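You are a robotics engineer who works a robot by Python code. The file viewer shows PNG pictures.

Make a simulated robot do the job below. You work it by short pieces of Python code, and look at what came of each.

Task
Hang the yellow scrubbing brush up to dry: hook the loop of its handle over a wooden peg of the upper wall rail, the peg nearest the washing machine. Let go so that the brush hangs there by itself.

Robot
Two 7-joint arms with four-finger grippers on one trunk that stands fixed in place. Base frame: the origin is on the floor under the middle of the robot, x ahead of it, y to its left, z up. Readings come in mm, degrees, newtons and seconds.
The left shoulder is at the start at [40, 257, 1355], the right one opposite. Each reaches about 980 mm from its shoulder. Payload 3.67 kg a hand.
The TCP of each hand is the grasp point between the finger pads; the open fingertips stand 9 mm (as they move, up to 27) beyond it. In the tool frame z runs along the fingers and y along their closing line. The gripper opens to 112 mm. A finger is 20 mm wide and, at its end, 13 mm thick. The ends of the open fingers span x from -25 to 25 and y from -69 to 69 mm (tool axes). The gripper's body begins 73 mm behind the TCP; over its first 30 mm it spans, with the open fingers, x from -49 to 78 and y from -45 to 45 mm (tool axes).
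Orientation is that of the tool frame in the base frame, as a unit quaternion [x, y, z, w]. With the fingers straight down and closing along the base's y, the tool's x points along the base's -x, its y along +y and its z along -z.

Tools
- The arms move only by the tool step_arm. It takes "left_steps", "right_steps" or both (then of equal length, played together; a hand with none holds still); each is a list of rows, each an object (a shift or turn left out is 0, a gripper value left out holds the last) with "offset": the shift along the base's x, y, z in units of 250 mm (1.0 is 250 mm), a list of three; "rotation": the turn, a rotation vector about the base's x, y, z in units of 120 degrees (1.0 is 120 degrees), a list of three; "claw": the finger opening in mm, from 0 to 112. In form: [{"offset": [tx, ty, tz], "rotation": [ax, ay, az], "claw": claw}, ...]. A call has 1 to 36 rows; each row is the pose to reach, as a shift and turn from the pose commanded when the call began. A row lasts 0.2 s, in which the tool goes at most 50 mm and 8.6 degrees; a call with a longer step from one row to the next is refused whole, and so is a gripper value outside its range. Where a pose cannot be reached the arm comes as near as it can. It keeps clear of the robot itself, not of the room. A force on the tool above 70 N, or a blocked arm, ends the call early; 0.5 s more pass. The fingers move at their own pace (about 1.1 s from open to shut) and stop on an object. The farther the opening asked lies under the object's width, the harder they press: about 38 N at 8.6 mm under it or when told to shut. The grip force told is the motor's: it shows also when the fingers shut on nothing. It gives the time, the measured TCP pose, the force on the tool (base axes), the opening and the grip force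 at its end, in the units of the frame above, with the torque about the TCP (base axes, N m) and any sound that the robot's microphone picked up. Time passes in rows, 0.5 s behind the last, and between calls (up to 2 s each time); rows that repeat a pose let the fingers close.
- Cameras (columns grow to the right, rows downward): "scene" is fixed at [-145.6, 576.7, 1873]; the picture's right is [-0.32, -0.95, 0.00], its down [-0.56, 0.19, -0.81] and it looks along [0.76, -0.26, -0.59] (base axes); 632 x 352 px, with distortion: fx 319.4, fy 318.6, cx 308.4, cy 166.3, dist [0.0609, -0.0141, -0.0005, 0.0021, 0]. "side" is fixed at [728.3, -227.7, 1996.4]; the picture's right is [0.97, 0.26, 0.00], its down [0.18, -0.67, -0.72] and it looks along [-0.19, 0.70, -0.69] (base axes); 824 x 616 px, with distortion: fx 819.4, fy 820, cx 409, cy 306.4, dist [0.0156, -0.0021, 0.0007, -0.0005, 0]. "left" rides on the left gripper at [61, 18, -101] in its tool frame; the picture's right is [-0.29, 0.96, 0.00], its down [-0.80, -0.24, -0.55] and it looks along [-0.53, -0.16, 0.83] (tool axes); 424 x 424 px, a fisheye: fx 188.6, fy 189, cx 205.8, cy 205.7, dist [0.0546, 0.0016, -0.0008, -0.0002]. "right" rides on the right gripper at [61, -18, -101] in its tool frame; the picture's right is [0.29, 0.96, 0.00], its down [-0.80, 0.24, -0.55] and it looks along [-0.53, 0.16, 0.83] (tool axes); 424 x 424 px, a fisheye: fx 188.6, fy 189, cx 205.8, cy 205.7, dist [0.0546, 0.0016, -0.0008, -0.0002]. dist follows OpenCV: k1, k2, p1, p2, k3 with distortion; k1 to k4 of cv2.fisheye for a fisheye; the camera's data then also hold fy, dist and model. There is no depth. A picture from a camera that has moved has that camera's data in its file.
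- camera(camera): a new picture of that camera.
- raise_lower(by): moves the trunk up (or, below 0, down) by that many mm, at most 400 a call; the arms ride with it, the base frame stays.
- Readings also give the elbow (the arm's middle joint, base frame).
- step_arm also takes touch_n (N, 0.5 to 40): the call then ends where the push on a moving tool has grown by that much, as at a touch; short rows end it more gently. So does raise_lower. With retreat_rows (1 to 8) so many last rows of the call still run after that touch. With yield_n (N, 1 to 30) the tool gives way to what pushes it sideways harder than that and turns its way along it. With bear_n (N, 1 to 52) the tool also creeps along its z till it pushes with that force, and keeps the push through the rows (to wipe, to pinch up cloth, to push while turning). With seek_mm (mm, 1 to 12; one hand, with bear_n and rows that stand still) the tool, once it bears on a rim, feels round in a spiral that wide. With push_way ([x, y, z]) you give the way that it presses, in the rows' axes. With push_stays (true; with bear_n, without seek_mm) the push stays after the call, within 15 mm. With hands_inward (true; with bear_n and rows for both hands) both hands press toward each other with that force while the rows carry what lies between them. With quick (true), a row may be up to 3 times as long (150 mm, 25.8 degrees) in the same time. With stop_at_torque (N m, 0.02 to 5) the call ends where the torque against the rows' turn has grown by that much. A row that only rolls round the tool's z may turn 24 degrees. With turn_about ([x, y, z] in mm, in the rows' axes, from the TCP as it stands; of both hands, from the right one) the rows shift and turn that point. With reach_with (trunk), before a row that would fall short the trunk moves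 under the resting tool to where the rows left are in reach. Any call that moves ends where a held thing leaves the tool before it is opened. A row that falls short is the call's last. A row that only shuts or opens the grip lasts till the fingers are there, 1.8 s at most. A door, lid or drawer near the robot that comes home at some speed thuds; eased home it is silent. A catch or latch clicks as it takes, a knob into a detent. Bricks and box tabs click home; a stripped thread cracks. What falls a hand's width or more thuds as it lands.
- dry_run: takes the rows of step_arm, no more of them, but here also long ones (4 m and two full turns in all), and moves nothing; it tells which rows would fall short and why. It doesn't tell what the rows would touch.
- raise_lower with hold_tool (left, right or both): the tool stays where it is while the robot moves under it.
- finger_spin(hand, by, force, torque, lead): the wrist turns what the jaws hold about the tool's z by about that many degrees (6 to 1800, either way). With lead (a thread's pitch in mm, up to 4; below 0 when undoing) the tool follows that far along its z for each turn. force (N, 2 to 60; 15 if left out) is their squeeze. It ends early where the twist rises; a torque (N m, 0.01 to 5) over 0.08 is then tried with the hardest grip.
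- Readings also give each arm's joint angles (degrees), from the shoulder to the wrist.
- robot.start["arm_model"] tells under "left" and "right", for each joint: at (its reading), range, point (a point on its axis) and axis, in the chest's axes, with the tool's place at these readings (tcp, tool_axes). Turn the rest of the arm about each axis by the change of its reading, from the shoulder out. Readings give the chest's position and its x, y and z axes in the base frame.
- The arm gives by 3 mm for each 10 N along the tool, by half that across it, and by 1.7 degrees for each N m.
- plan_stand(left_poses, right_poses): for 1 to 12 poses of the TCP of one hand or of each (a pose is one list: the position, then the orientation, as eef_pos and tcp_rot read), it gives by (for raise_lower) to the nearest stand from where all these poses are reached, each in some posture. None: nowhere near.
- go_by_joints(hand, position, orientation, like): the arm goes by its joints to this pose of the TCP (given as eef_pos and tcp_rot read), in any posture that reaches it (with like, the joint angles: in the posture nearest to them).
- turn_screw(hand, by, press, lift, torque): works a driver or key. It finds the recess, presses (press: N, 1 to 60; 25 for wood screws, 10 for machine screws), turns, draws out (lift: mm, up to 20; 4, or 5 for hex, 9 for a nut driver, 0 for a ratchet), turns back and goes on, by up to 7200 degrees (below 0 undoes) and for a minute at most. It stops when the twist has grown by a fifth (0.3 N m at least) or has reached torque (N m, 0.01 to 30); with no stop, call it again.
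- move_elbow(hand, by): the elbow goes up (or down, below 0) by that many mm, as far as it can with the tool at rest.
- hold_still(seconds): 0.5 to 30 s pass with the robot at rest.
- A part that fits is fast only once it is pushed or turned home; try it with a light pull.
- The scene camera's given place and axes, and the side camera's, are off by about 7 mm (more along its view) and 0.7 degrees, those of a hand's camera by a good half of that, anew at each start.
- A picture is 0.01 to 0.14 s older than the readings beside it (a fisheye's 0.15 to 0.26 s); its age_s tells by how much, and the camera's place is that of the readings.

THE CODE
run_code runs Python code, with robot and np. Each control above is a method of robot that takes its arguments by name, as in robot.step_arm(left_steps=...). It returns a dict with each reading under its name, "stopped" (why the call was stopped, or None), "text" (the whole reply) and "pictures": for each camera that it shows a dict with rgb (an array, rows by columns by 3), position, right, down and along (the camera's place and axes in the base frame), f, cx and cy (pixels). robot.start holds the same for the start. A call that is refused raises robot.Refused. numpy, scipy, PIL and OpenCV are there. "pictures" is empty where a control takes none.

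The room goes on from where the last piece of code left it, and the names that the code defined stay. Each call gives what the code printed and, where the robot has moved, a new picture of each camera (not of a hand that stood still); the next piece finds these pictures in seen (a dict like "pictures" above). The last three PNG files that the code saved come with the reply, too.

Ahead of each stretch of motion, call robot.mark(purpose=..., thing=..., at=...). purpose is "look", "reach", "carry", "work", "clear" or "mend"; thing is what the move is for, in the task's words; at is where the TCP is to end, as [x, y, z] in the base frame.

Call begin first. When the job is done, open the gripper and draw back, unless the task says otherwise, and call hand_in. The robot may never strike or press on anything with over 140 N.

Request:
begin()

```text
The code runs in /workdir/runs/start0.
t: 0.0
left_eef_pos: [487.9, 526.6, 1529.0]
left_tcp_rot: [0.0, 1.0, 0.0, 0.001]
left_wrist_force: [-0.3, -0.6, 0.4]
left_ft_torque: [0.0, 0.02, -0.01]
left_finger_gap: 111.9
left_finger_force: 0.0
left_joint angles: [-11.1, 132.0, 26.4, 70.3, 127.4, -111.2, 1.7]
left_elbow: [116.5, 507.4, 1593.2]
right_eef_pos: [428.9, 33.0, 1529.5]
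right_tcp_rot: [0.0, 1.0, 0.0, 0.0]
right_wrist_force: [-1.1, 0.8, 0.2]
right_ft_torque: [0.01, -0.01, -0.02]
right_finger_gap: 112.0
right_finger_force: 0.1
right_joint angles: [139.9, 14.8, -95.0, 79.0, -43.4, 106.0, -111.1]
right_elbow: [264.9, -313.5, 1621.9]
trunk travel left (down, up): [-475.0, 39.0]
chest position: [5.0, 3.2, 1353.2]
chest axes: [[1.0, -0.0002, -0.0038], [0.0002, 1.0, -0.002], [0.0038, 0.002, 1.0]]
at 0 s; pictures: scene, right, left, side
```

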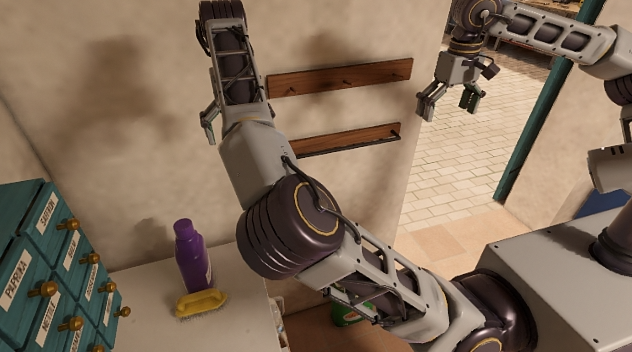

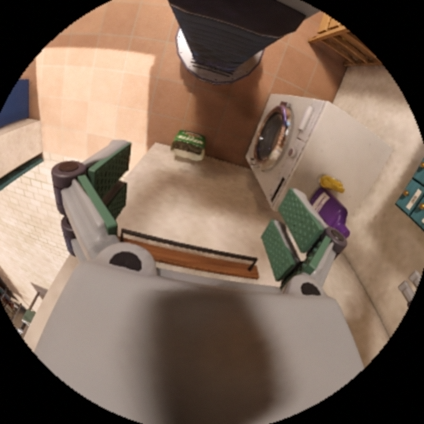

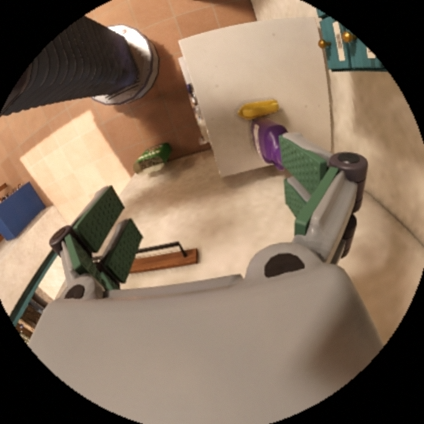

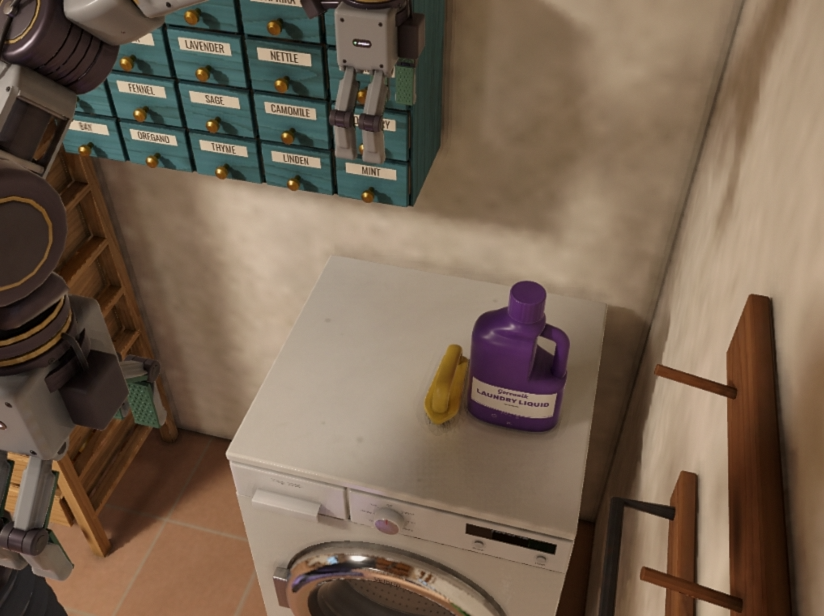

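```python
import cv2, os, json
from PIL import Image
print(robot.start.keys())
P=robot.start['pictures']
for k,v in P.items():
    print(k,{a:(b if a!='rgb' else b.shape) for a,b in v.items()})
    Image.fromarray(v['rgb']).save(f'start_{k}.png')
print(robot.start['arm_model'])
def crop(img,x0,y0,x1,y1,s,name,grid=None):
    im=Image.fromarray(img).crop((x0,y0,x1,y1)).resize(((x1-x0)*s,(y1-y0)*s),Image.BICUBIC)
    im.save(name); return im
crop(P['side']['rgb'],400,320,500,440,8,'c1.png')
crop(P['scene']['rgb'],160,260,250,335,10,'c2.png')
crop(P['scene']['rgb'],250,40,430,175,6,'c3.png')
```

```text
dict_keys(['stopped', 'text', 't', 'left_eef_pos', 'left_tcp_rot', 'left_wrist_force', 'left_ft_torque', 'left_finger_gap', 'left_finger_force', 'left_joint angles', 'left_elbow', 'right_eef_pos', 'right_tcp_rot', 'right_wrist_force', 'right_ft_torque', 'right_finger_gap', 'right_finger_force', 'right_joint angles', 'right_elbow', 'trunk travel left (down, up)', 'chest position', 'chest axes', 'pictures', 'arm_model'])
scene {'position': array([-145.6,  576.7, 1873. ]), 'right': array([-0.3194, -0.9476,  0.    ]), 'down': array([-0.5597,  0.1887, -0.807 ]), 'along': array([ 0.7647, -0.2578, -0.5906]), 'f': 319.4, 'cx': 308.4, 'cy': 166.3, 'fy': 318.6, 'dist': array([ 0.0609, -0.0141, -0.0005,  0.0021,  0.    ]), 'model': 'radial', 'age_s': 0.092, 'rgb': (352, 632, 3)}
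right {'position': array([ 368.5,   14.1, 1630.2]), 'right': array([-2.872e-01,  9.579e-01, -2.000e-04]), 'down': array([0.7979, 0.2394, 0.5532]), 'along': array([ 0.53  ,  0.1587, -0.8331]), 'f': 188.6, 'cx': 205.8, 'cy': 205.7, 'fy': 189.0, 'dist': array([ 0.0546,  0.0016, -0.0008, -0.0002]), 'model': 'fisheye', 'age_s': 0.198, 'rgb': (424, 424, 3)}
left {'position': array([ 427. ,  542.1, 1630. ]), 'right': array([ 2.873e-01,  9.578e-01, -8.000e-04]), 'down': array([ 0.7976, -0.2388,  0.5539]), 'along': array([ 0.5305, -0.1598, -0.8326]), 'f': 188.6, 'cx': 205.8, 'cy': 205.7, 'fy': 189.0, 'dist': array([ 0.0546,  0.0016, -0.0008, -0.0002]), 'model': 'fisheye', 'age_s': 0.164, 'rgb': (424, 424, 3)}
side {'position': array([ 728.3, -227.7, 1996.4]), 'right': array([0.9653, 0.2612, 0.    ]), 'down': array([ 0.1809, -0.6684, -0.7215]), 'along': array([-0.1884,  0.6964, -0.6924]), 'f': 819.4, 'cx': 409.0, 'cy': 306.4, 'fy': 820.0, 'dist': array([ 0.0156, -0.0021,  0.0007, -0.0005,  0.    ]), 'model': 'radial', 'age_s': 0.086, 'rgb': (616, 824, 3)}
{'left': {'at': [-11.13, 132.0, 26.36, 70.26, 127.44, -111.15, 1.75], 'range': [[-66.0, 170.0], [-23.0, 147.0], [-147.0, 147.0], [2.0, 144.0], [-164.0, 164.0], [-115.0, 115.0], [-172.0, 172.0]], 'point': [[34.8, 178.4, 1.4], [34.8, 253.9, 1.6], [48.2, 332.1, 71.0], [109.8, 505.0, 238.0], [222.2, 527.1, 303.3], [474.8, 519.1, 403.1], [475.2, 519.2, 348.1]], 'axis': [[0.0, -1.0, -0.002], [0.9819, 0.0004, -0.1892], [-0.1266, -0.7418, -0.6585], [0.31, 0.6011, -0.7366], [-0.9297, 0.0293, -0.3673], [-0.0303, -0.9995, -0.0031], [-0.007, -0.0029, 1.0]], 'slides': [False, False, False, False, False, False, False], 'tcp': [476.3, 519.7, 181.6], 'tool_axes': [[-1.0, -0.0002, -0.007], [-0.0002, 1.0, 0.0029], [0.007, 0.0029, -1.0]]}, 'right':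 {'at': [139.95, 14.8, -94.97, 78.95, -43.41, 106.05, -111.07], 'range': [[-66.0, 170.0], [-23.0, 147.0], [-147.0, 147.0], [2.0, 144.0], [-164.0, 164.0], [-115.0, 115.0], [-172.0, 172.0]], 'point': [[34.8, -183.8, 0.7], [34.8, -259.2, 0.5], [100.1, -286.3, 78.8], [259.9, -318.4, 265.9], [322.1, -218.0, 324.5], [415.6, 25.4, 401.0], [416.0, 25.5, 346.0]], 'axis': [[0.0, -1.0, -0.002], [0.7679, 0.0013, -0.6406], [0.6193, -0.257, 0.7419], [-0.7508, 0.0825, 0.6553], [0.344, 0.8958, 0.2814], [-0.9329, 0.36, -0.0056], [0.0071, 0.0028, -1.0]], 'slides': [False, False, False, False, False, False, False], 'tcp': [417.2, 26.0, 179.5], 'tool_axes': [[-1.0, 0.0005, -0.0071], [0.0005, 1.0, 0.0028], [0.0071, 0.0028, -1.0]]}}
at 0 s; pictures: c1.png, c2.png, c3.png
```

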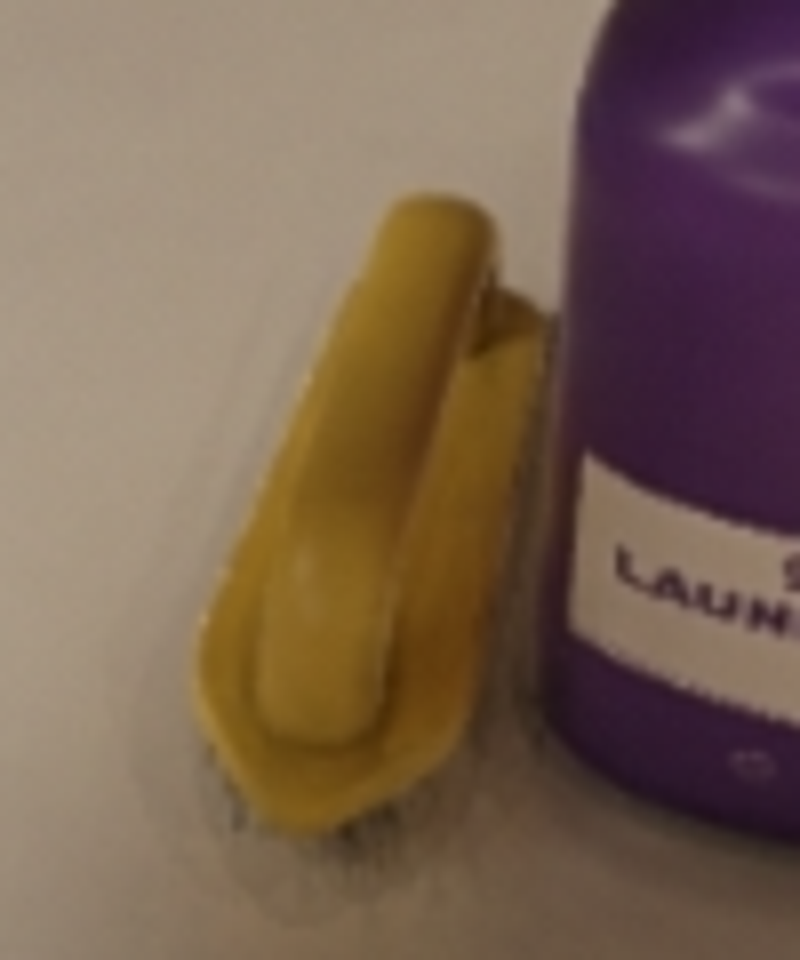

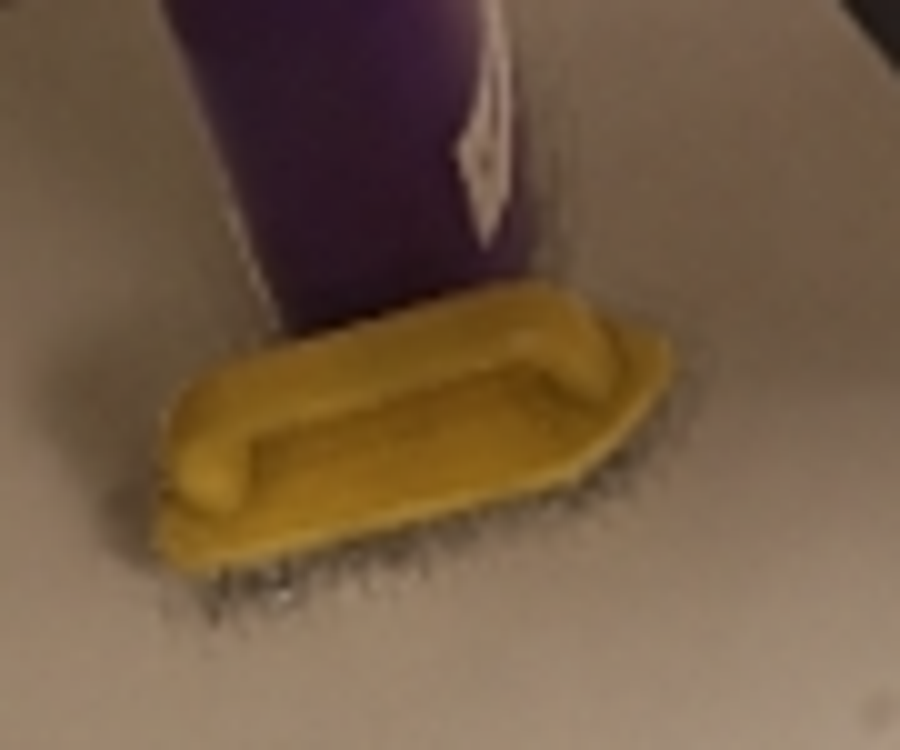

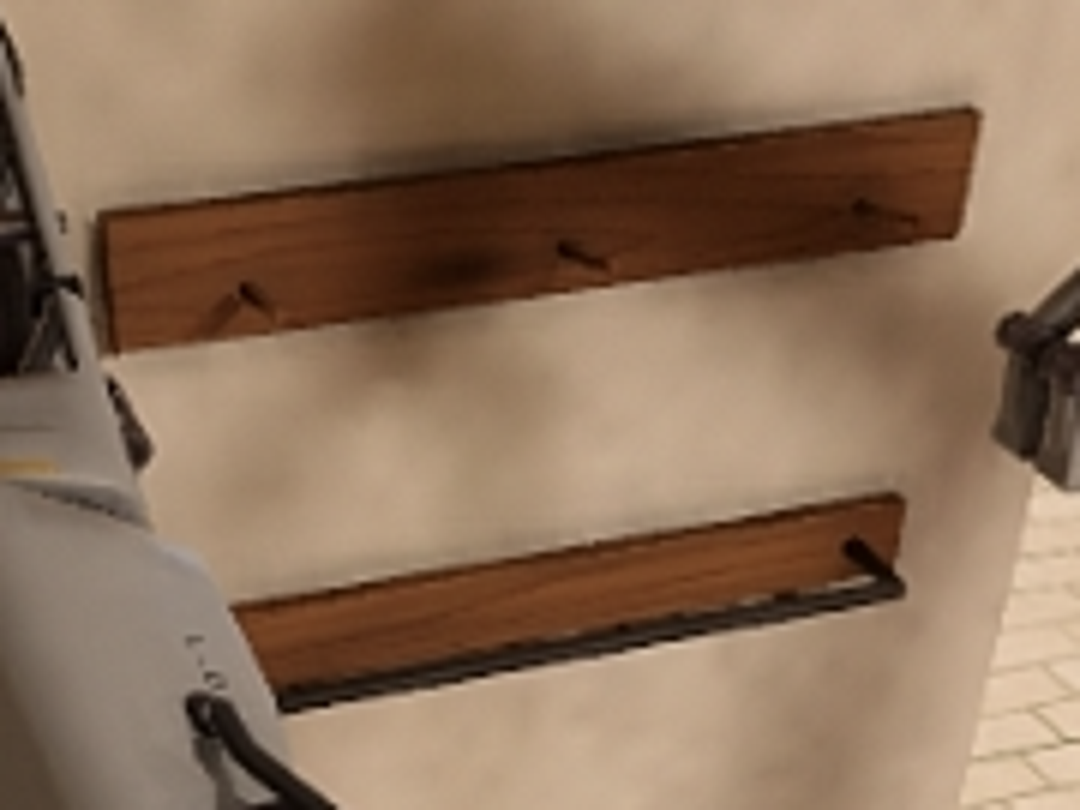

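```python
crop(P['side']['rgb'],630,280,824,616,4,'c1.png')
crop(P['scene']['rgb'],275,70,315,105,24,'c2.png')
crop(P['left']['rgb'],225,85,305,175,10,'c3.png')

def unproj(cam,uv):
    K=np.array([[cam['f'],0,cam['cx']],[0,cam['fy'],cam['cy']],[0,0,1.]])
    p=np.array(uv,float).reshape(-1,1,2)
    if cam['model']=='fisheye':
        x=(p[0,0,0]-cam['cx'])/cam['f']; y=(p[0,0,1]-cam['cy'])/cam['fy']
        rd=np.hypot(x,y); th=rd; k=cam['dist']
        for _ in range(20):
            f=th*(1+k[0]*th**2+k[1]*th**4+k[2]*th**6+k[3]*th**8)-rd
            df=1+3*k[0]*th**2+5*k[1]*th**4+7*k[2]*th**6+9*k[3]*th**8
            th-=f/df
        d=np.array([np.sin(th)*x/max(rd,1e-9),np.sin(th)*y/max(rd,1e-9),np.cos(th)])
    else:
        q=cv2.undistortPoints(p,K,np.array(cam['dist'],float))[0,0]
        d=np.array([q[0],q[1],1.])
    R=np.array([cam['right'],cam['down'],cam['along']],float).T
    d=R@d
    return np.array(cam['position'],float),d/np.linalg.norm(d)
def proj(cam,X):
    X=np.atleast_2d(np.array(X,float))
    R=np.array([cam['right'],cam['down'],cam['along']],float)
    c=(X-cam['position'])@R.T
    k=cam['dist']
    if cam['model']=='fisheye':
        r=np.hypot(c[:,0],c[:,1]); th=np.arctan2(r,c[:,2])
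        rd=th*(1+k[0]*th**2+k[1]*th**4+k[2]*th**6+k[3]*th**8)
        x=rd*c[:,0]/np.maximum(r,1e-9); y=rd*c[:,1]/np.maximum(r,1e-9)
    else:
        a=c[:,0]/c[:,2]; b=c[:,1]/c[:,2]; r2=a*a+b*b
        rad=1+k[0]*r2+k[1]*r2**2+k[4]*r2**3
        x=a*rad+2*k[2]*a*b+k[3]*(r2+2*a*a); y=b*rad+k[2]*(r2+2*b*b)+2*k[3]*a*b
    return np.c_[cam['f']*x+cam['cx'],cam['fy']*y+cam['cy']]
def tri(*obs):
    A=np.zeros((3,3)); b=np.zeros(3); rs=[]
    for cam,uv in obs:
        o,d=unproj(cam,uv); M=np.eye(3)-np.outer(d,d); A+=M; b+=M@o; rs.append((o,M))
    X=np.linalg.solve(A,b)
    return X.round(1),[round(float(np.linalg.norm(M@(X-o))),1) for o,M in rs]
def onplane(cam,uv,ax,val):
    o,d=unproj(cam,uv); t=(val-o[ax])/d[ax]; return (o+t*d).round(1)
S,D=P['scene'],P['side']
c2=lambda x,y:(160+x/10-.5,260+y/10-.5)
c1=lambda x,y:(400+x/8-.5,320+y/8-.5)
print('brush tip',tri((S,c2(672,350)),(D,c1(305,828))))
print('peg1 base',tri((S,(250+247/6-.5,40+293/6-.5)),(D,(732,392))))
print('peg1 tip',tri((S,(250+268/6-.5,40+312/6-.5)),(D,(657,370))))
print('peg2 base',tri((S,(250+566/6-.5,40+249/6-.5)),(D,(735,605))))
print('peg2 tip',tri((S,(250+606/6-.5,40+268/6-.5)),(D,(643,574))))
print('rail corner',tri((S,(250+104/6-.5,40+215/6-.5)),(D,(750,295))))
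print('cap',tri((S,(182,224)),(D,(527,291))))
```

```text
brush tip (array([544.2, 640.8, 864.4]), [0.9, 0.9])
peg1 base (array([ 879. ,  299.2, 1437.1]), [3.9, 3.9])
peg1 tip (array([ 814.4,  302.4, 1448.7]), [0.3, 0.3])
peg2 base (array([ 879.2,   97.6, 1436.3]), [2.2, 2.2])
peg2 tip (array([ 814.4,   99.9, 1447.7]), [0.1, 0.1])
rail corner (array([ 883.8,  376.4, 1488.6]), [1.3, 1.3])
cap (array([ 659.7,  728.7, 1124.7]), [1.8, 1.8])
at 0 s; pictures: c1.png, c2.png, c3.png
```

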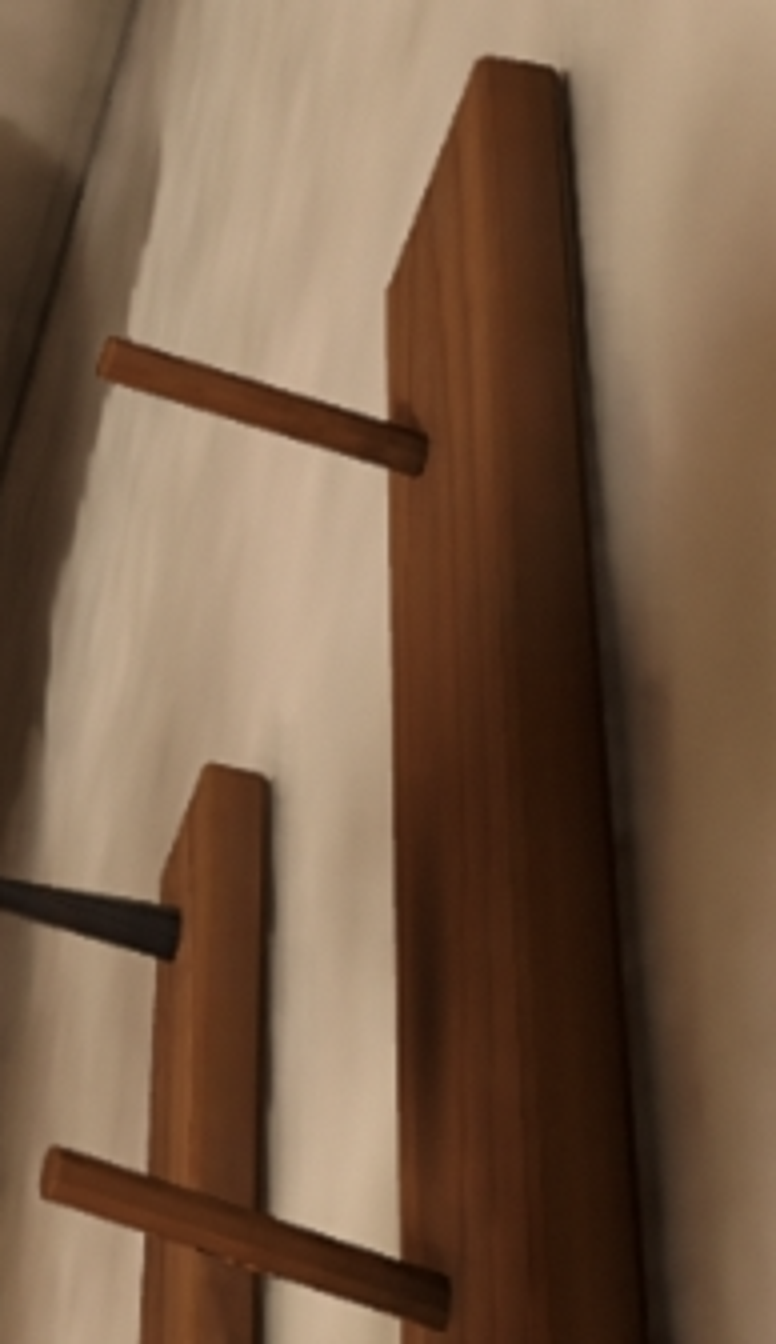

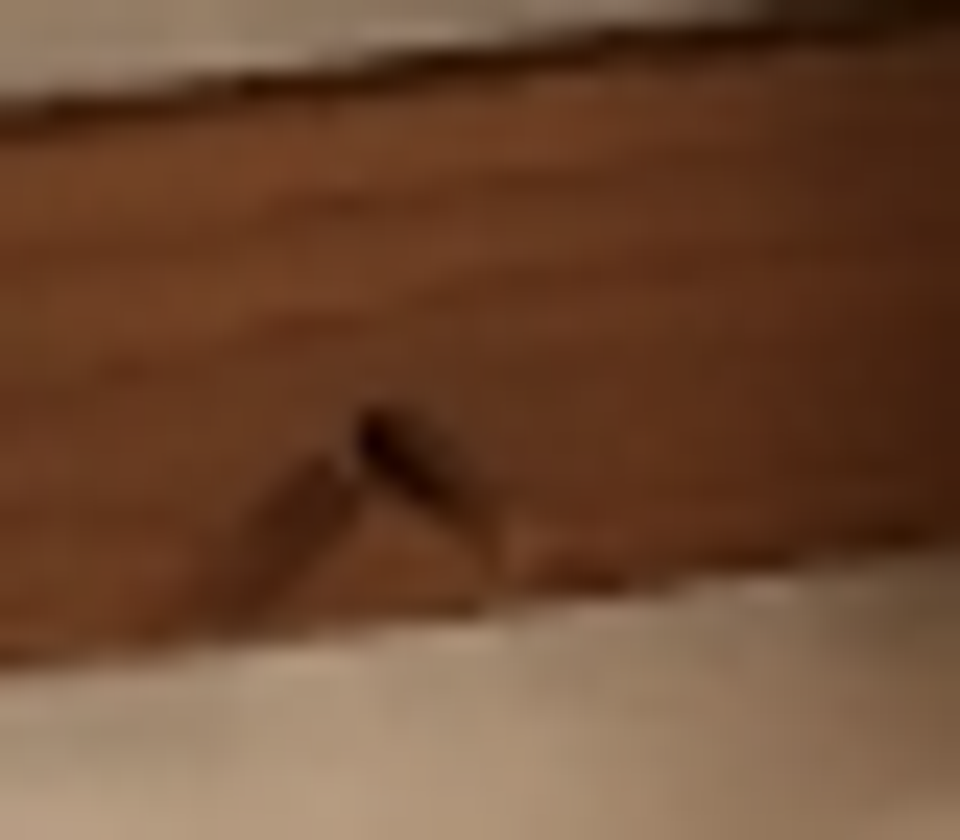

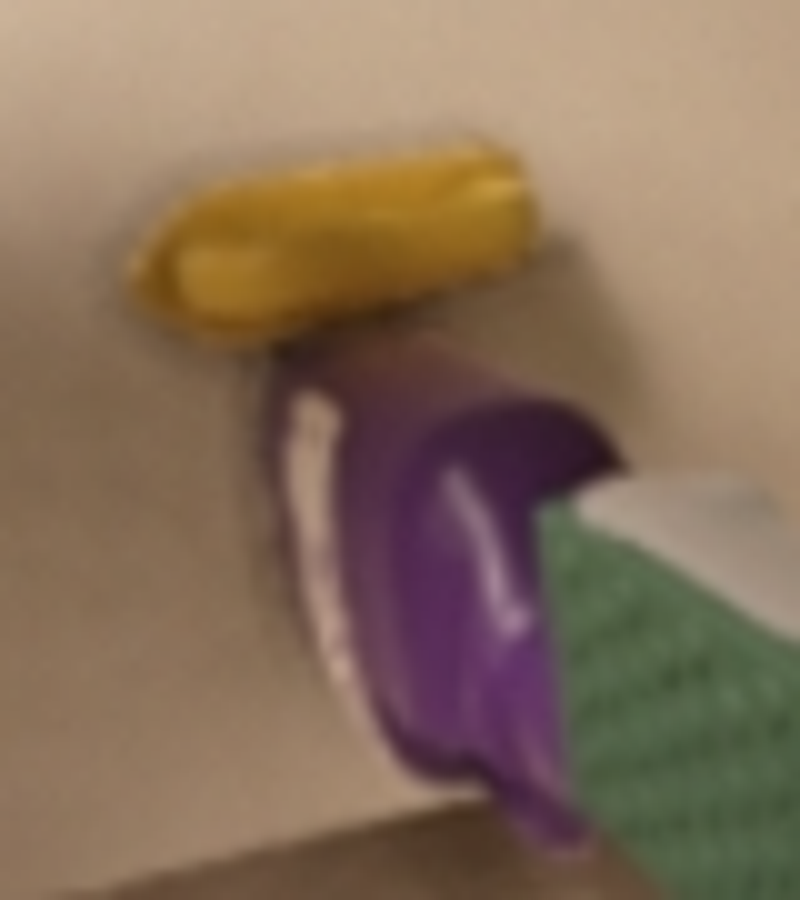

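```python
L0=P['left']; R0=P['right']
c3=lambda x,y:(225+x/10-.5,85+y/10-.5)
print('tip',tri((S,c2(672,350)),(D,c1(305,828)),(L0,c3(130,280))))
for nm,cam,uv in [('side L shoulder',D,c1(200,690)),('side R shoulder',D,c1(468,735)),('side R rear',D,c1(548,330)),('scene near shoulder',S,c2(578,470)),('scene near rear',S,c2(180,562)),('scene rear',S,c2(160,520)),
   ('left tip',L0,c3(130,280)),('left near sh',L0,c3(215,182)),('left far sh',L0,c3(235,345)),('left near rear',L0,c3(490,145)),('left rear',L0,c3(535,215))]:
    print(nm,onplane(cam,uv,2,868))
print('bar front',tri((S,c2(535,305)),(D,c1(343,520))))
print('bar rear',tri((S,c2(222,405)),(D,c1(437,245))))
print('front post base',tri((S,c2(592,380)),(D,c1(320,705))))
print('washer corners')
for uv in [(228,455),(333,257),(607,304),(574,537)]:
    print(uv,onplane(D,uv,2,845))
print('washer corner tri',tri((D,(228,455)),(L0,(180,40))),tri((D,(574,537)),(L0,(220,176))))
print('bottle base',[onplane(D,uv,2,845) for uv in [(468,408),(490,423),(530,431),(556,423)]])
print('mint knob',tri((D,(368,196)),(S,(125,312))),tri((D,(368,196)),(S,(125,312)),(L0,(323,44))))
print('cab top corner',onplane(S,(44,180),1,900))
print('rail bottom corner',onplane(D,(630+388/4,280+288/4),0,880),onplane(S,(250+113/6,40+352/6),0,880))
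print('rail top back',onplane(D,(630+565/4,280+70/4),2,1488))
print('lower rail', onplane(D,(630+172/4,280+932/4),0,880), onplane(S,(250+853/6,40+548/6),0,880),onplane(S,(250+903/6,40+588/6),2,1215))
crop(P['left']['rgb'],150,0,424,212,4,'c3.png')
crop(P['scene']['rgb'],0,150,316,352,4,'c2.png')
```

```text
tip (array([540. , 639.7, 865.9]), [2.0, 5.0, 6.8])
side L shoulder [513.8 670.1 868. ]
side R shoulder [573.7 673.2 868. ]
side R rear [565.3 795.1 868. ]
scene near shoulder [507.7 674.2 868. ]
scene near rear [518.4 797.1 868. ]
scene rear [535.2 803.3 868. ]
left tip [533. 638. 868.]
left near sh [503.5 679.4 868. ]
left far sh [568.2 672.6 868. ]
left near rear [512.1 790.5 868. ]
left rear [543.  803.7 868. ]
bar front (array([540.1, 679.5, 919. ]), [3.3, 3.3])
bar rear (array([541.3, 775.9, 909.5]), [0.4, 0.4])
front post base (array([539.4, 668.4, 870.2]), [2.6, 2.6])
washer corners
(228, 455) [212.7 497.  845. ]
(333, 257) [ 215.9 1036.4  845. ]
(607, 304) [ 802.  1042.5  845. ]
(574, 537) [800.9 494.6 845. ]
washer corner tri (array([197.9, 510.7, 822.9]), [4.6, 4.6]) (array([799.2, 500.8, 831.9]), [3.0, 3.0])
bottle base [array([586.2, 703.8, 845. ]), array([630.8, 680.8, 845. ]), array([701.8, 681.8, 845. ]), array([743.3, 711.4, 845. ])]
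mint knob (array([ 366.7,  841.6, 1172.3]), [0.9, 0.9]) (array([ 365.3,  842.7, 1173.7]), [2.1, 2.3, 3.5])
cab top corner [ 483.7  900.  1479.3]
rail bottom corner [ 880.   362.3 1428.3] [ 880.   375.9 1406.2]
rail top back [ 903.1  380.6 1488. ]
lower rail [ 880.   327.6 1204.4] [ 880.  -148.8 1178.8] [ 769.8 -114.6 1215. ]
at 0 s; pictures: c3.png, c2.png
```

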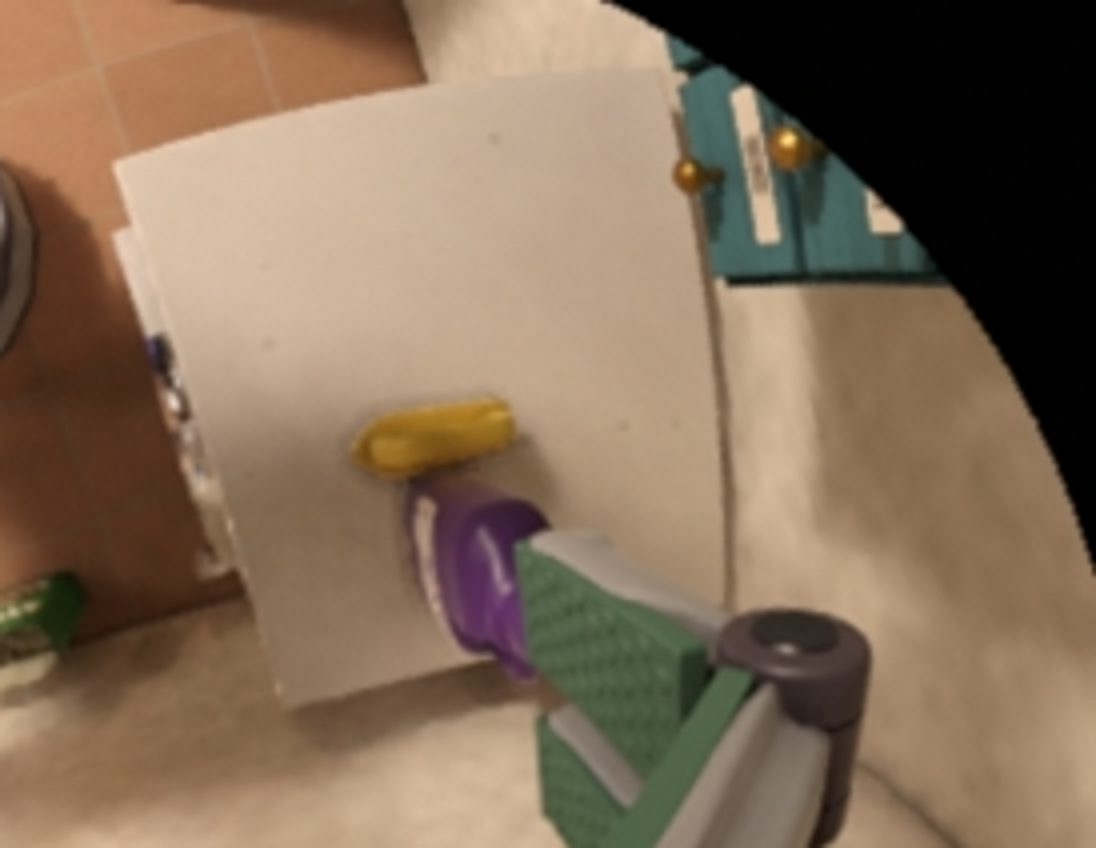

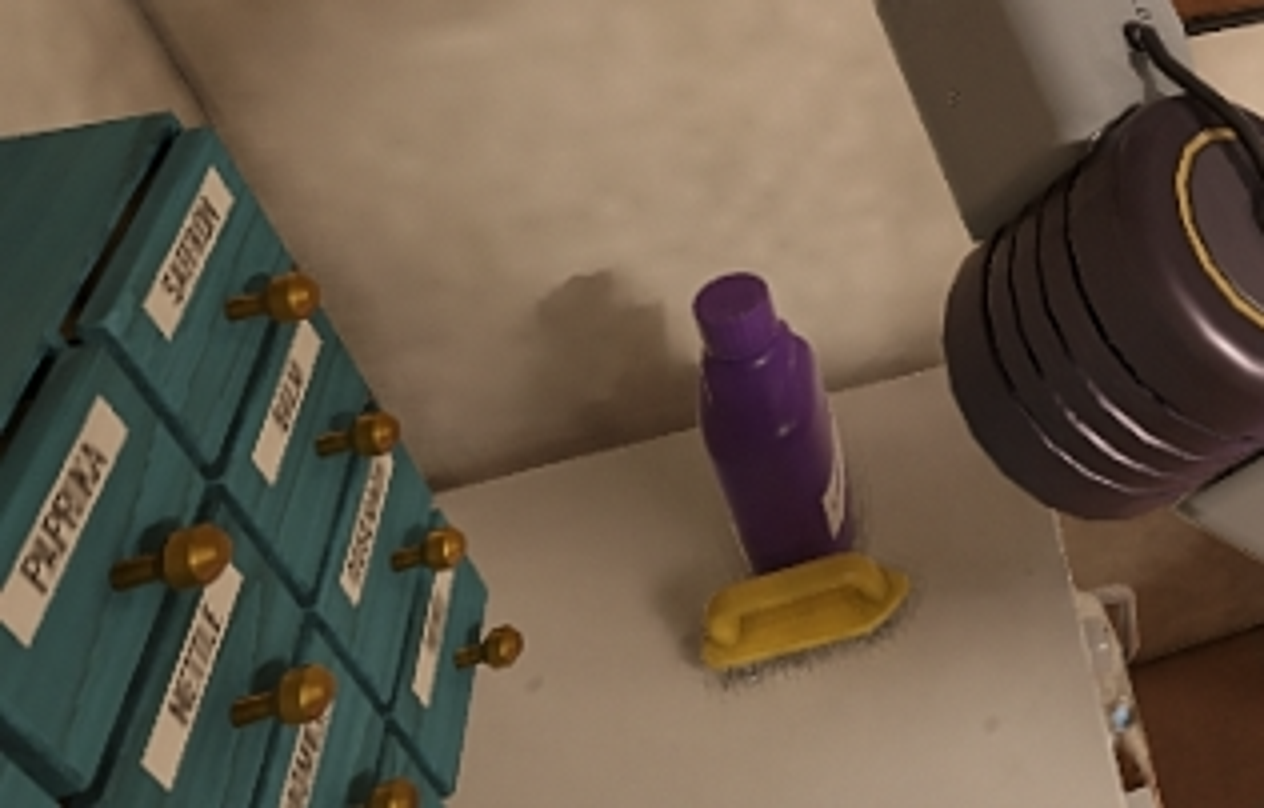

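```python
from scipy.spatial.transform import Rotation as Rot, Slerp
from scipy.interpolate import CubicSpline, PchipInterpolator
def Rx(a): return Rot.from_euler('x',a,degrees=True)
def Ry(a): return Rot.from_euler('y',a,degrees=True)
def Rz(a): return Rot.from_euler('z',a,degrees=True)
Rdown=Rot.from_quat([0,1,0,0])
cmd={'p':np.array(robot.start['left_eef_pos']),'R':Rot.from_quat(robot.start['left_tcp_rot'])}
def row(p,R,claw=None,base=None):
    b=base or cmd
    r={'offset':[float(v) for v in (np.array(p)-b['p'])/250],'rotation':[float(v) for v in np.degrees((R*b['R'].inv()).as_rotvec())/120]}
    if claw is not None: r['claw']=float(claw)
    return r
def ease(t): return t*t*(3-2*t)
def bez(pts,s):
    pts=[np.array(p,float) for p in pts]
    while len(pts)>1: pts=[a*(1-s)+b*s for a,b in zip(pts[:-1],pts[1:])]
    return pts[0]
def path(ctrl,R1,n,claw0=None,claw1=None,rot_end=1.0,rot_start=0.0):
    sl=Slerp([0,1],Rot.concatenate([cmd['R'],R1])); out=[]
    for i in range(1,n+1):
        t=i/n; s=ease(t); u=ease(np.clip((t-rot_start)/(rot_end-rot_start),0,1))
        c=None if claw1 is None else claw0+(claw1-claw0)*min(1,t*1.3)
        out.append((bez([cmd['p']]+list(ctrl),s),sl(u),c))
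    return out
def check(ps):
    p,R=cmd['p'],cmd['R']; m=a=0
    for q,Q,c in ps:
        m=max(m,np.linalg.norm(q-p)); a=max(a,np.degrees((Q*R.inv()).magnitude())); p,R=q,Q
    return round(m,1),round(a,1)
Rg=Ry(-45)*Rz(90)*Rdown
print(Rg.as_matrix().round(2))
G=np.array([540,738,910.]); zg=Rg.apply([0,0,1])
pre=G-zg*130
ps=path([[470,600,1330],pre-zg*60+[0,-20,60],pre],Rg,24,112,56)
print(check(ps))
rows=[row(*x) for x in ps]+[row(G,Rg)]
Rh=Rx(-65)*Rg
rows+=[row(G+[-40,0,120],Rg),row([600,480,1250],Rx(-40)*Rg),row([760,335,1410],Rh),row([840,335,1405],Rh)]
r=robot.dry_run(left_steps=rows); print(r['text']); print(r.keys())
print(robot.plan_stand(left_poses=[list(G)+list(Rg.as_quat()),[840,335,1405]+list(Rh.as_quat())])['text'])
```

```text
[[-0.   -0.71  0.71]
 [-1.    0.    0.  ]
 [-0.   -0.71 -0.71]]
(np.float64(39.8), np.float64(6.1))
every row is in reach
dict_keys(['stopped', 'text', 'every row is in reach', 'pictures'])
by: -100.0
at 0 s; pictures: scene, side
```

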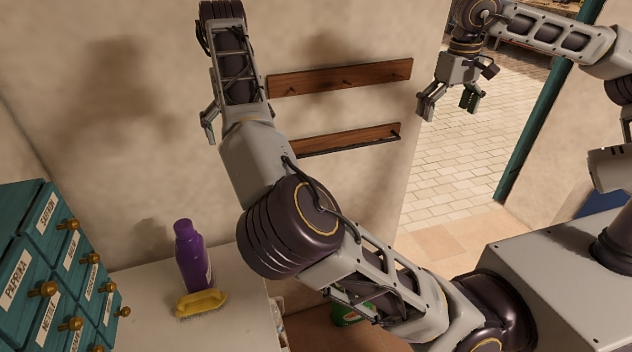

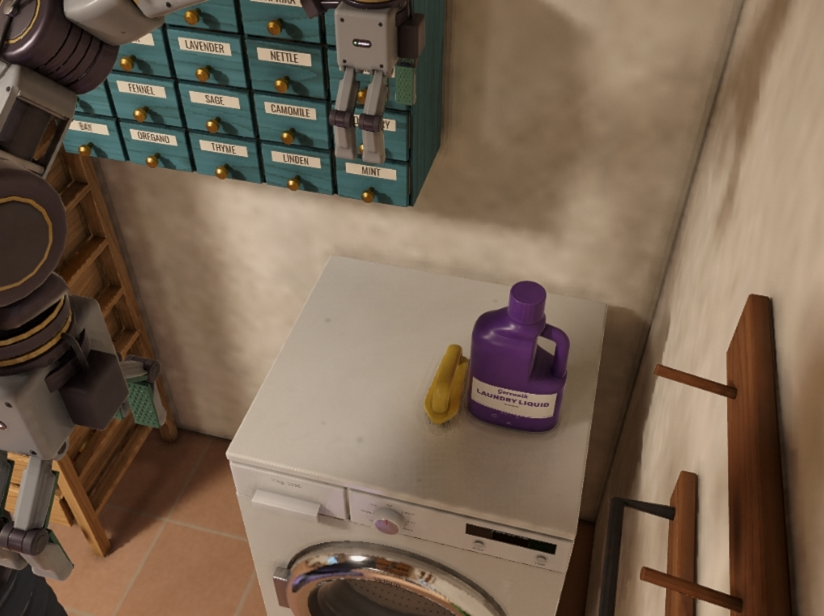

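```python
M=robot.start['arm_model']['left']
q0=np.array(M['at']); rng=np.array(M['range'])
def fk(q,rd=robot.start):
    Cp=np.array(rd['chest position']); CA=np.array(rd['chest axes']).T
    R=np.eye(3); t=np.zeros(3); pts=[]; axs=[]
    for i in range(7):
        p=np.array(M['point'][i]); a=np.array(M['axis'][i]); a=a/np.linalg.norm(a)
        pts.append(Cp+CA@(R@p+t)); axs.append(CA@R@a)
        Ri=Rot.from_rotvec(a*np.radians(q[i]-q0[i])).as_matrix()
        t=R@(p-Ri@p)+t; R=R@Ri
    return Cp+CA@(R@np.array(M['tcp'])+t),Rot.from_matrix(CA@R@np.array(M['tool_axes']).T),np.array(pts),np.array(axs)
def ik(q,p,R,rd=robot.start):
    q=np.array(q,float)
    for _ in range(60):
        x,Q,pts,axs=fk(q,rd)
        e=np.r_[(p-x)/300,(R*Q.inv()).as_rotvec()]
        J=np.vstack([np.cross(axs,x-pts).T/300,axs.T])
        q=np.clip(q+np.degrees(J.T@np.linalg.solve(J@J.T+1e-4*np.eye(6),e))*0.7,rng[:,0],rng[:,1])
    return q,np.linalg.norm(e)
q=q0.copy()
seq=ps+[(G,Rg,0),(G+[-40,0,120],Rg,0),(np.array([540,620,1130.]),Rx(-20)*Rg,0),(np.array([600,480,1250.]),Rx(-40)*Rg,0),(np.array([760,335,1410.]),Rh,0),(np.array([840,335,1405.]),Rh,0)]
for i,(p,R,c) in enumerate(seq):
    q,e=ik(q,p,R)
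    if i%3==2 or i>=23:
        x,Q,pts,axs=fk(q); print(i,p.round(),q.round(),'elbow',pts[3].round(),'wrist',pts[5].round(),round(e,4))
```

```text
2 [ 485.  536. 1503.] [ -10.  128.   24.   73.  126. -108.    6.] elbow [ 108.  524. 1574.] wrist [ 479.  542. 1725.] 0.0
5 [ 477.  564. 1434.] [  -1.  117.   18.   83.  121. -101.   16.] elbow [  75.  566. 1521.] wrist [ 453.  582. 1654.] 0.0
8 [ 462.  605. 1337.] [ 36. 100. -17.  93. 107. -96.  29.] elbow [  36.  605. 1412.] wrist [ 411.  636. 1550.] 0.0
11 [ 445.  652. 1229.] [ 46. 113. -50.  98. 120. -66.  30.] elbow [ -27.  591. 1448.] wrist [ 362.  689. 1431.] 0.0
14 [ 435.  694. 1131.] [ 48. 114. -68.  97. 127. -45.  31.] elbow [ -37.  591. 1440.] wrist [ 320.  725. 1318.] 0.0
17 [ 435.  722. 1058.] [ 51. 110. -81.  94. 137. -30.  31.] elbow [ -28.  598. 1416.] wrist [ 297.  741. 1230.] 0.0
20 [ 443.  735. 1016.] [ 54. 107. -90.  91. 146. -20.  29.] elbow [ -16.  603. 1395.] wrist [ 291.  741. 1177.] 0.0
23 [ 448.  738. 1002.] [ 56. 105. -93.  90. 150. -17.  28.] elbow [ -11.  605. 1386.] wrist [ 291.  738. 1159.] 0.0
24 [540. 738. 910.] [ 56.  84. -97.  69. 164. -16.  16.] elbow [  96.  603. 1311.] wrist [ 383.  738. 1067.] 0.0002
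25 [ 500.  738. 1030.] [ 68. 101. -95.  86. 127. -22.  49.] elbow [   8.  608. 1364.] wrist [ 343.  738. 1187.] 0.0
26 [ 540.  620. 1130.] [ 69. 102. -83.  97. 125. -34.  73.] elbow [   0.  607. 1374.] wrist [ 383.  674. 1277.] 0.0
27 [ 600.  480. 1250.] [ 72.  95. -71. 103. 124. -40. 101.] elbow [  44.  610. 1364.] wrist [ 443.  581. 1370.] 0.0
28 [ 760.  335. 1410.] [ 81.  61. -60.  80. 117. -46. 127.] elbow [ 234.  552. 1340.] wrist [ 603.  477. 1476.] 0.0
29 [ 840.  335. 1405.] [ 85.  46. -60.  57. 118. -51. 117.] elbow [ 303.  492. 1346.] wrist [ 683.  477. 1471.] 0.0
at 0 s; pictures: none, as the robot has not moved
```

```python
log=[]
def run(ps,**kw):
    r=robot.step_arm(left_steps=[row(*x) for x in ps],**kw)
    if r['stopped'] is None:
        cmd['p'],cmd['R']=np.array(ps[-1][0],float),ps[-1][1]
    else:
        cmd['p'],cmd['R']=np.array(r['left_eef_pos']),Rot.from_quat(r['left_tcp_rot'])
    log.append(r); print('\n'.join(l for l in r['text'].split('\n') if not l.startswith('right_')))
    return r
G=np.array([540,734,910.]); pre=G-zg*120
ps=path([[470,590,1330],pre-zg*60+[0,-25,50],pre],Rg,22,112,60)
print(check(ps))
robot.mark(purpose='reach',thing='yellow scrubbing brush',at=[float(v) for v in G])
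r=run(ps)
```

```text
(np.float64(44.4), np.float64(6.7))
t: 6.4
left_eef_pos: [452.8, 731.5, 997.0]
left_tcp_rot: [0.655, -0.653, 0.269, -0.269]
left_wrist_force: [0.5, -0.2, 0.0]
left_ft_torque: [0.02, -0.01, 0.01]
left_finger_gap: 60.4
left_finger_force: 0.1
left_joint angles: [53.6, 105.4, -90.7, 91.9, 148.4, -15.5, 30.4]
left_elbow: [-9.3, 602.1, 1388.3]
left joints allow a turn about the tool's z of: [230.0, -150.0]
trunk travel left (down, up): [-475.0, 39.0]
chest position: [4.1, 2.7, 1349.2]
chest axes: [[1.0, 0.0, -0.0031], [0.0, 1.0, -0.0027], [0.0031, 0.0027, 1.0]]
at 6 s; pictures: scene, left, side
```

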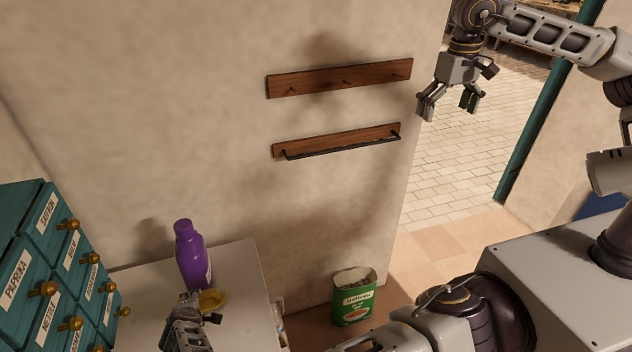

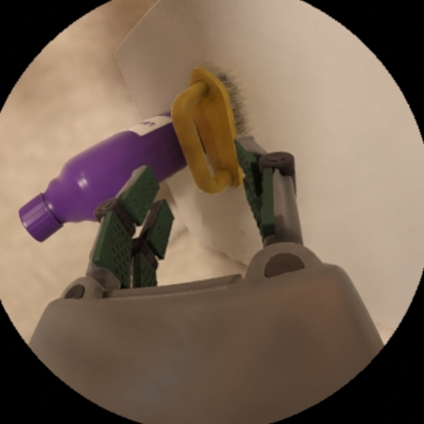

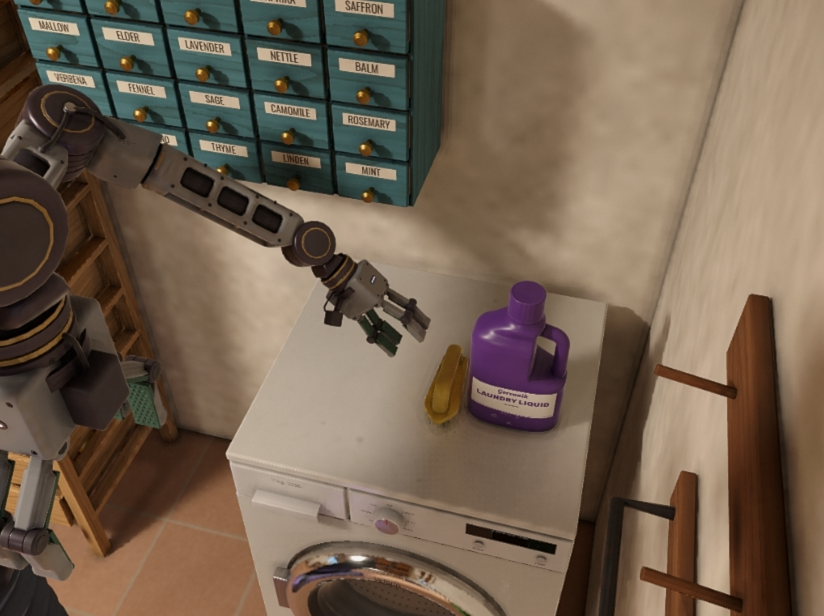

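```python
L1=seen['left']; D1=seen['side']; S1=seen['scene']; r1=r
def avg(name,n=6):
    ims=[]
    for i in range(n):
        c=robot.camera(camera=name)['pictures'][name]; ims.append(c['rgb'].astype(float))
    c=dict(c); c['rgb']=np.mean(ims,0).round().astype(np.uint8); return c
L1=avg('left')
def gam(img,g=0.75): return (255*(img/255.)**g).astype(np.uint8)
crop(gam(L1['rgb']),155,55,275,205,8,'c1.png')
crop(gam(D1['rgb']),310,250,500,440,5,'c2.png')
print({k:v for k,v in L1.items() if k!='rgb'})
```

```text
{'position': array([ 369.3,  668.3, 1054. ]), 'right': array([-0.6796,  0.2884, -0.6745]), 'down': array([-0.2208,  0.7964,  0.563 ]), 'along': array([ 0.6995,  0.5316, -0.4775]), 'f': 188.6, 'cx': 205.8, 'cy': 205.7, 'fy': 189.0, 'dist': array([ 0.0546,  0.0016, -0.0008, -0.0002]), 'model': 'fisheye', 'age_s': 0.183}
at 6 s; pictures: c1.png, c2.png
```

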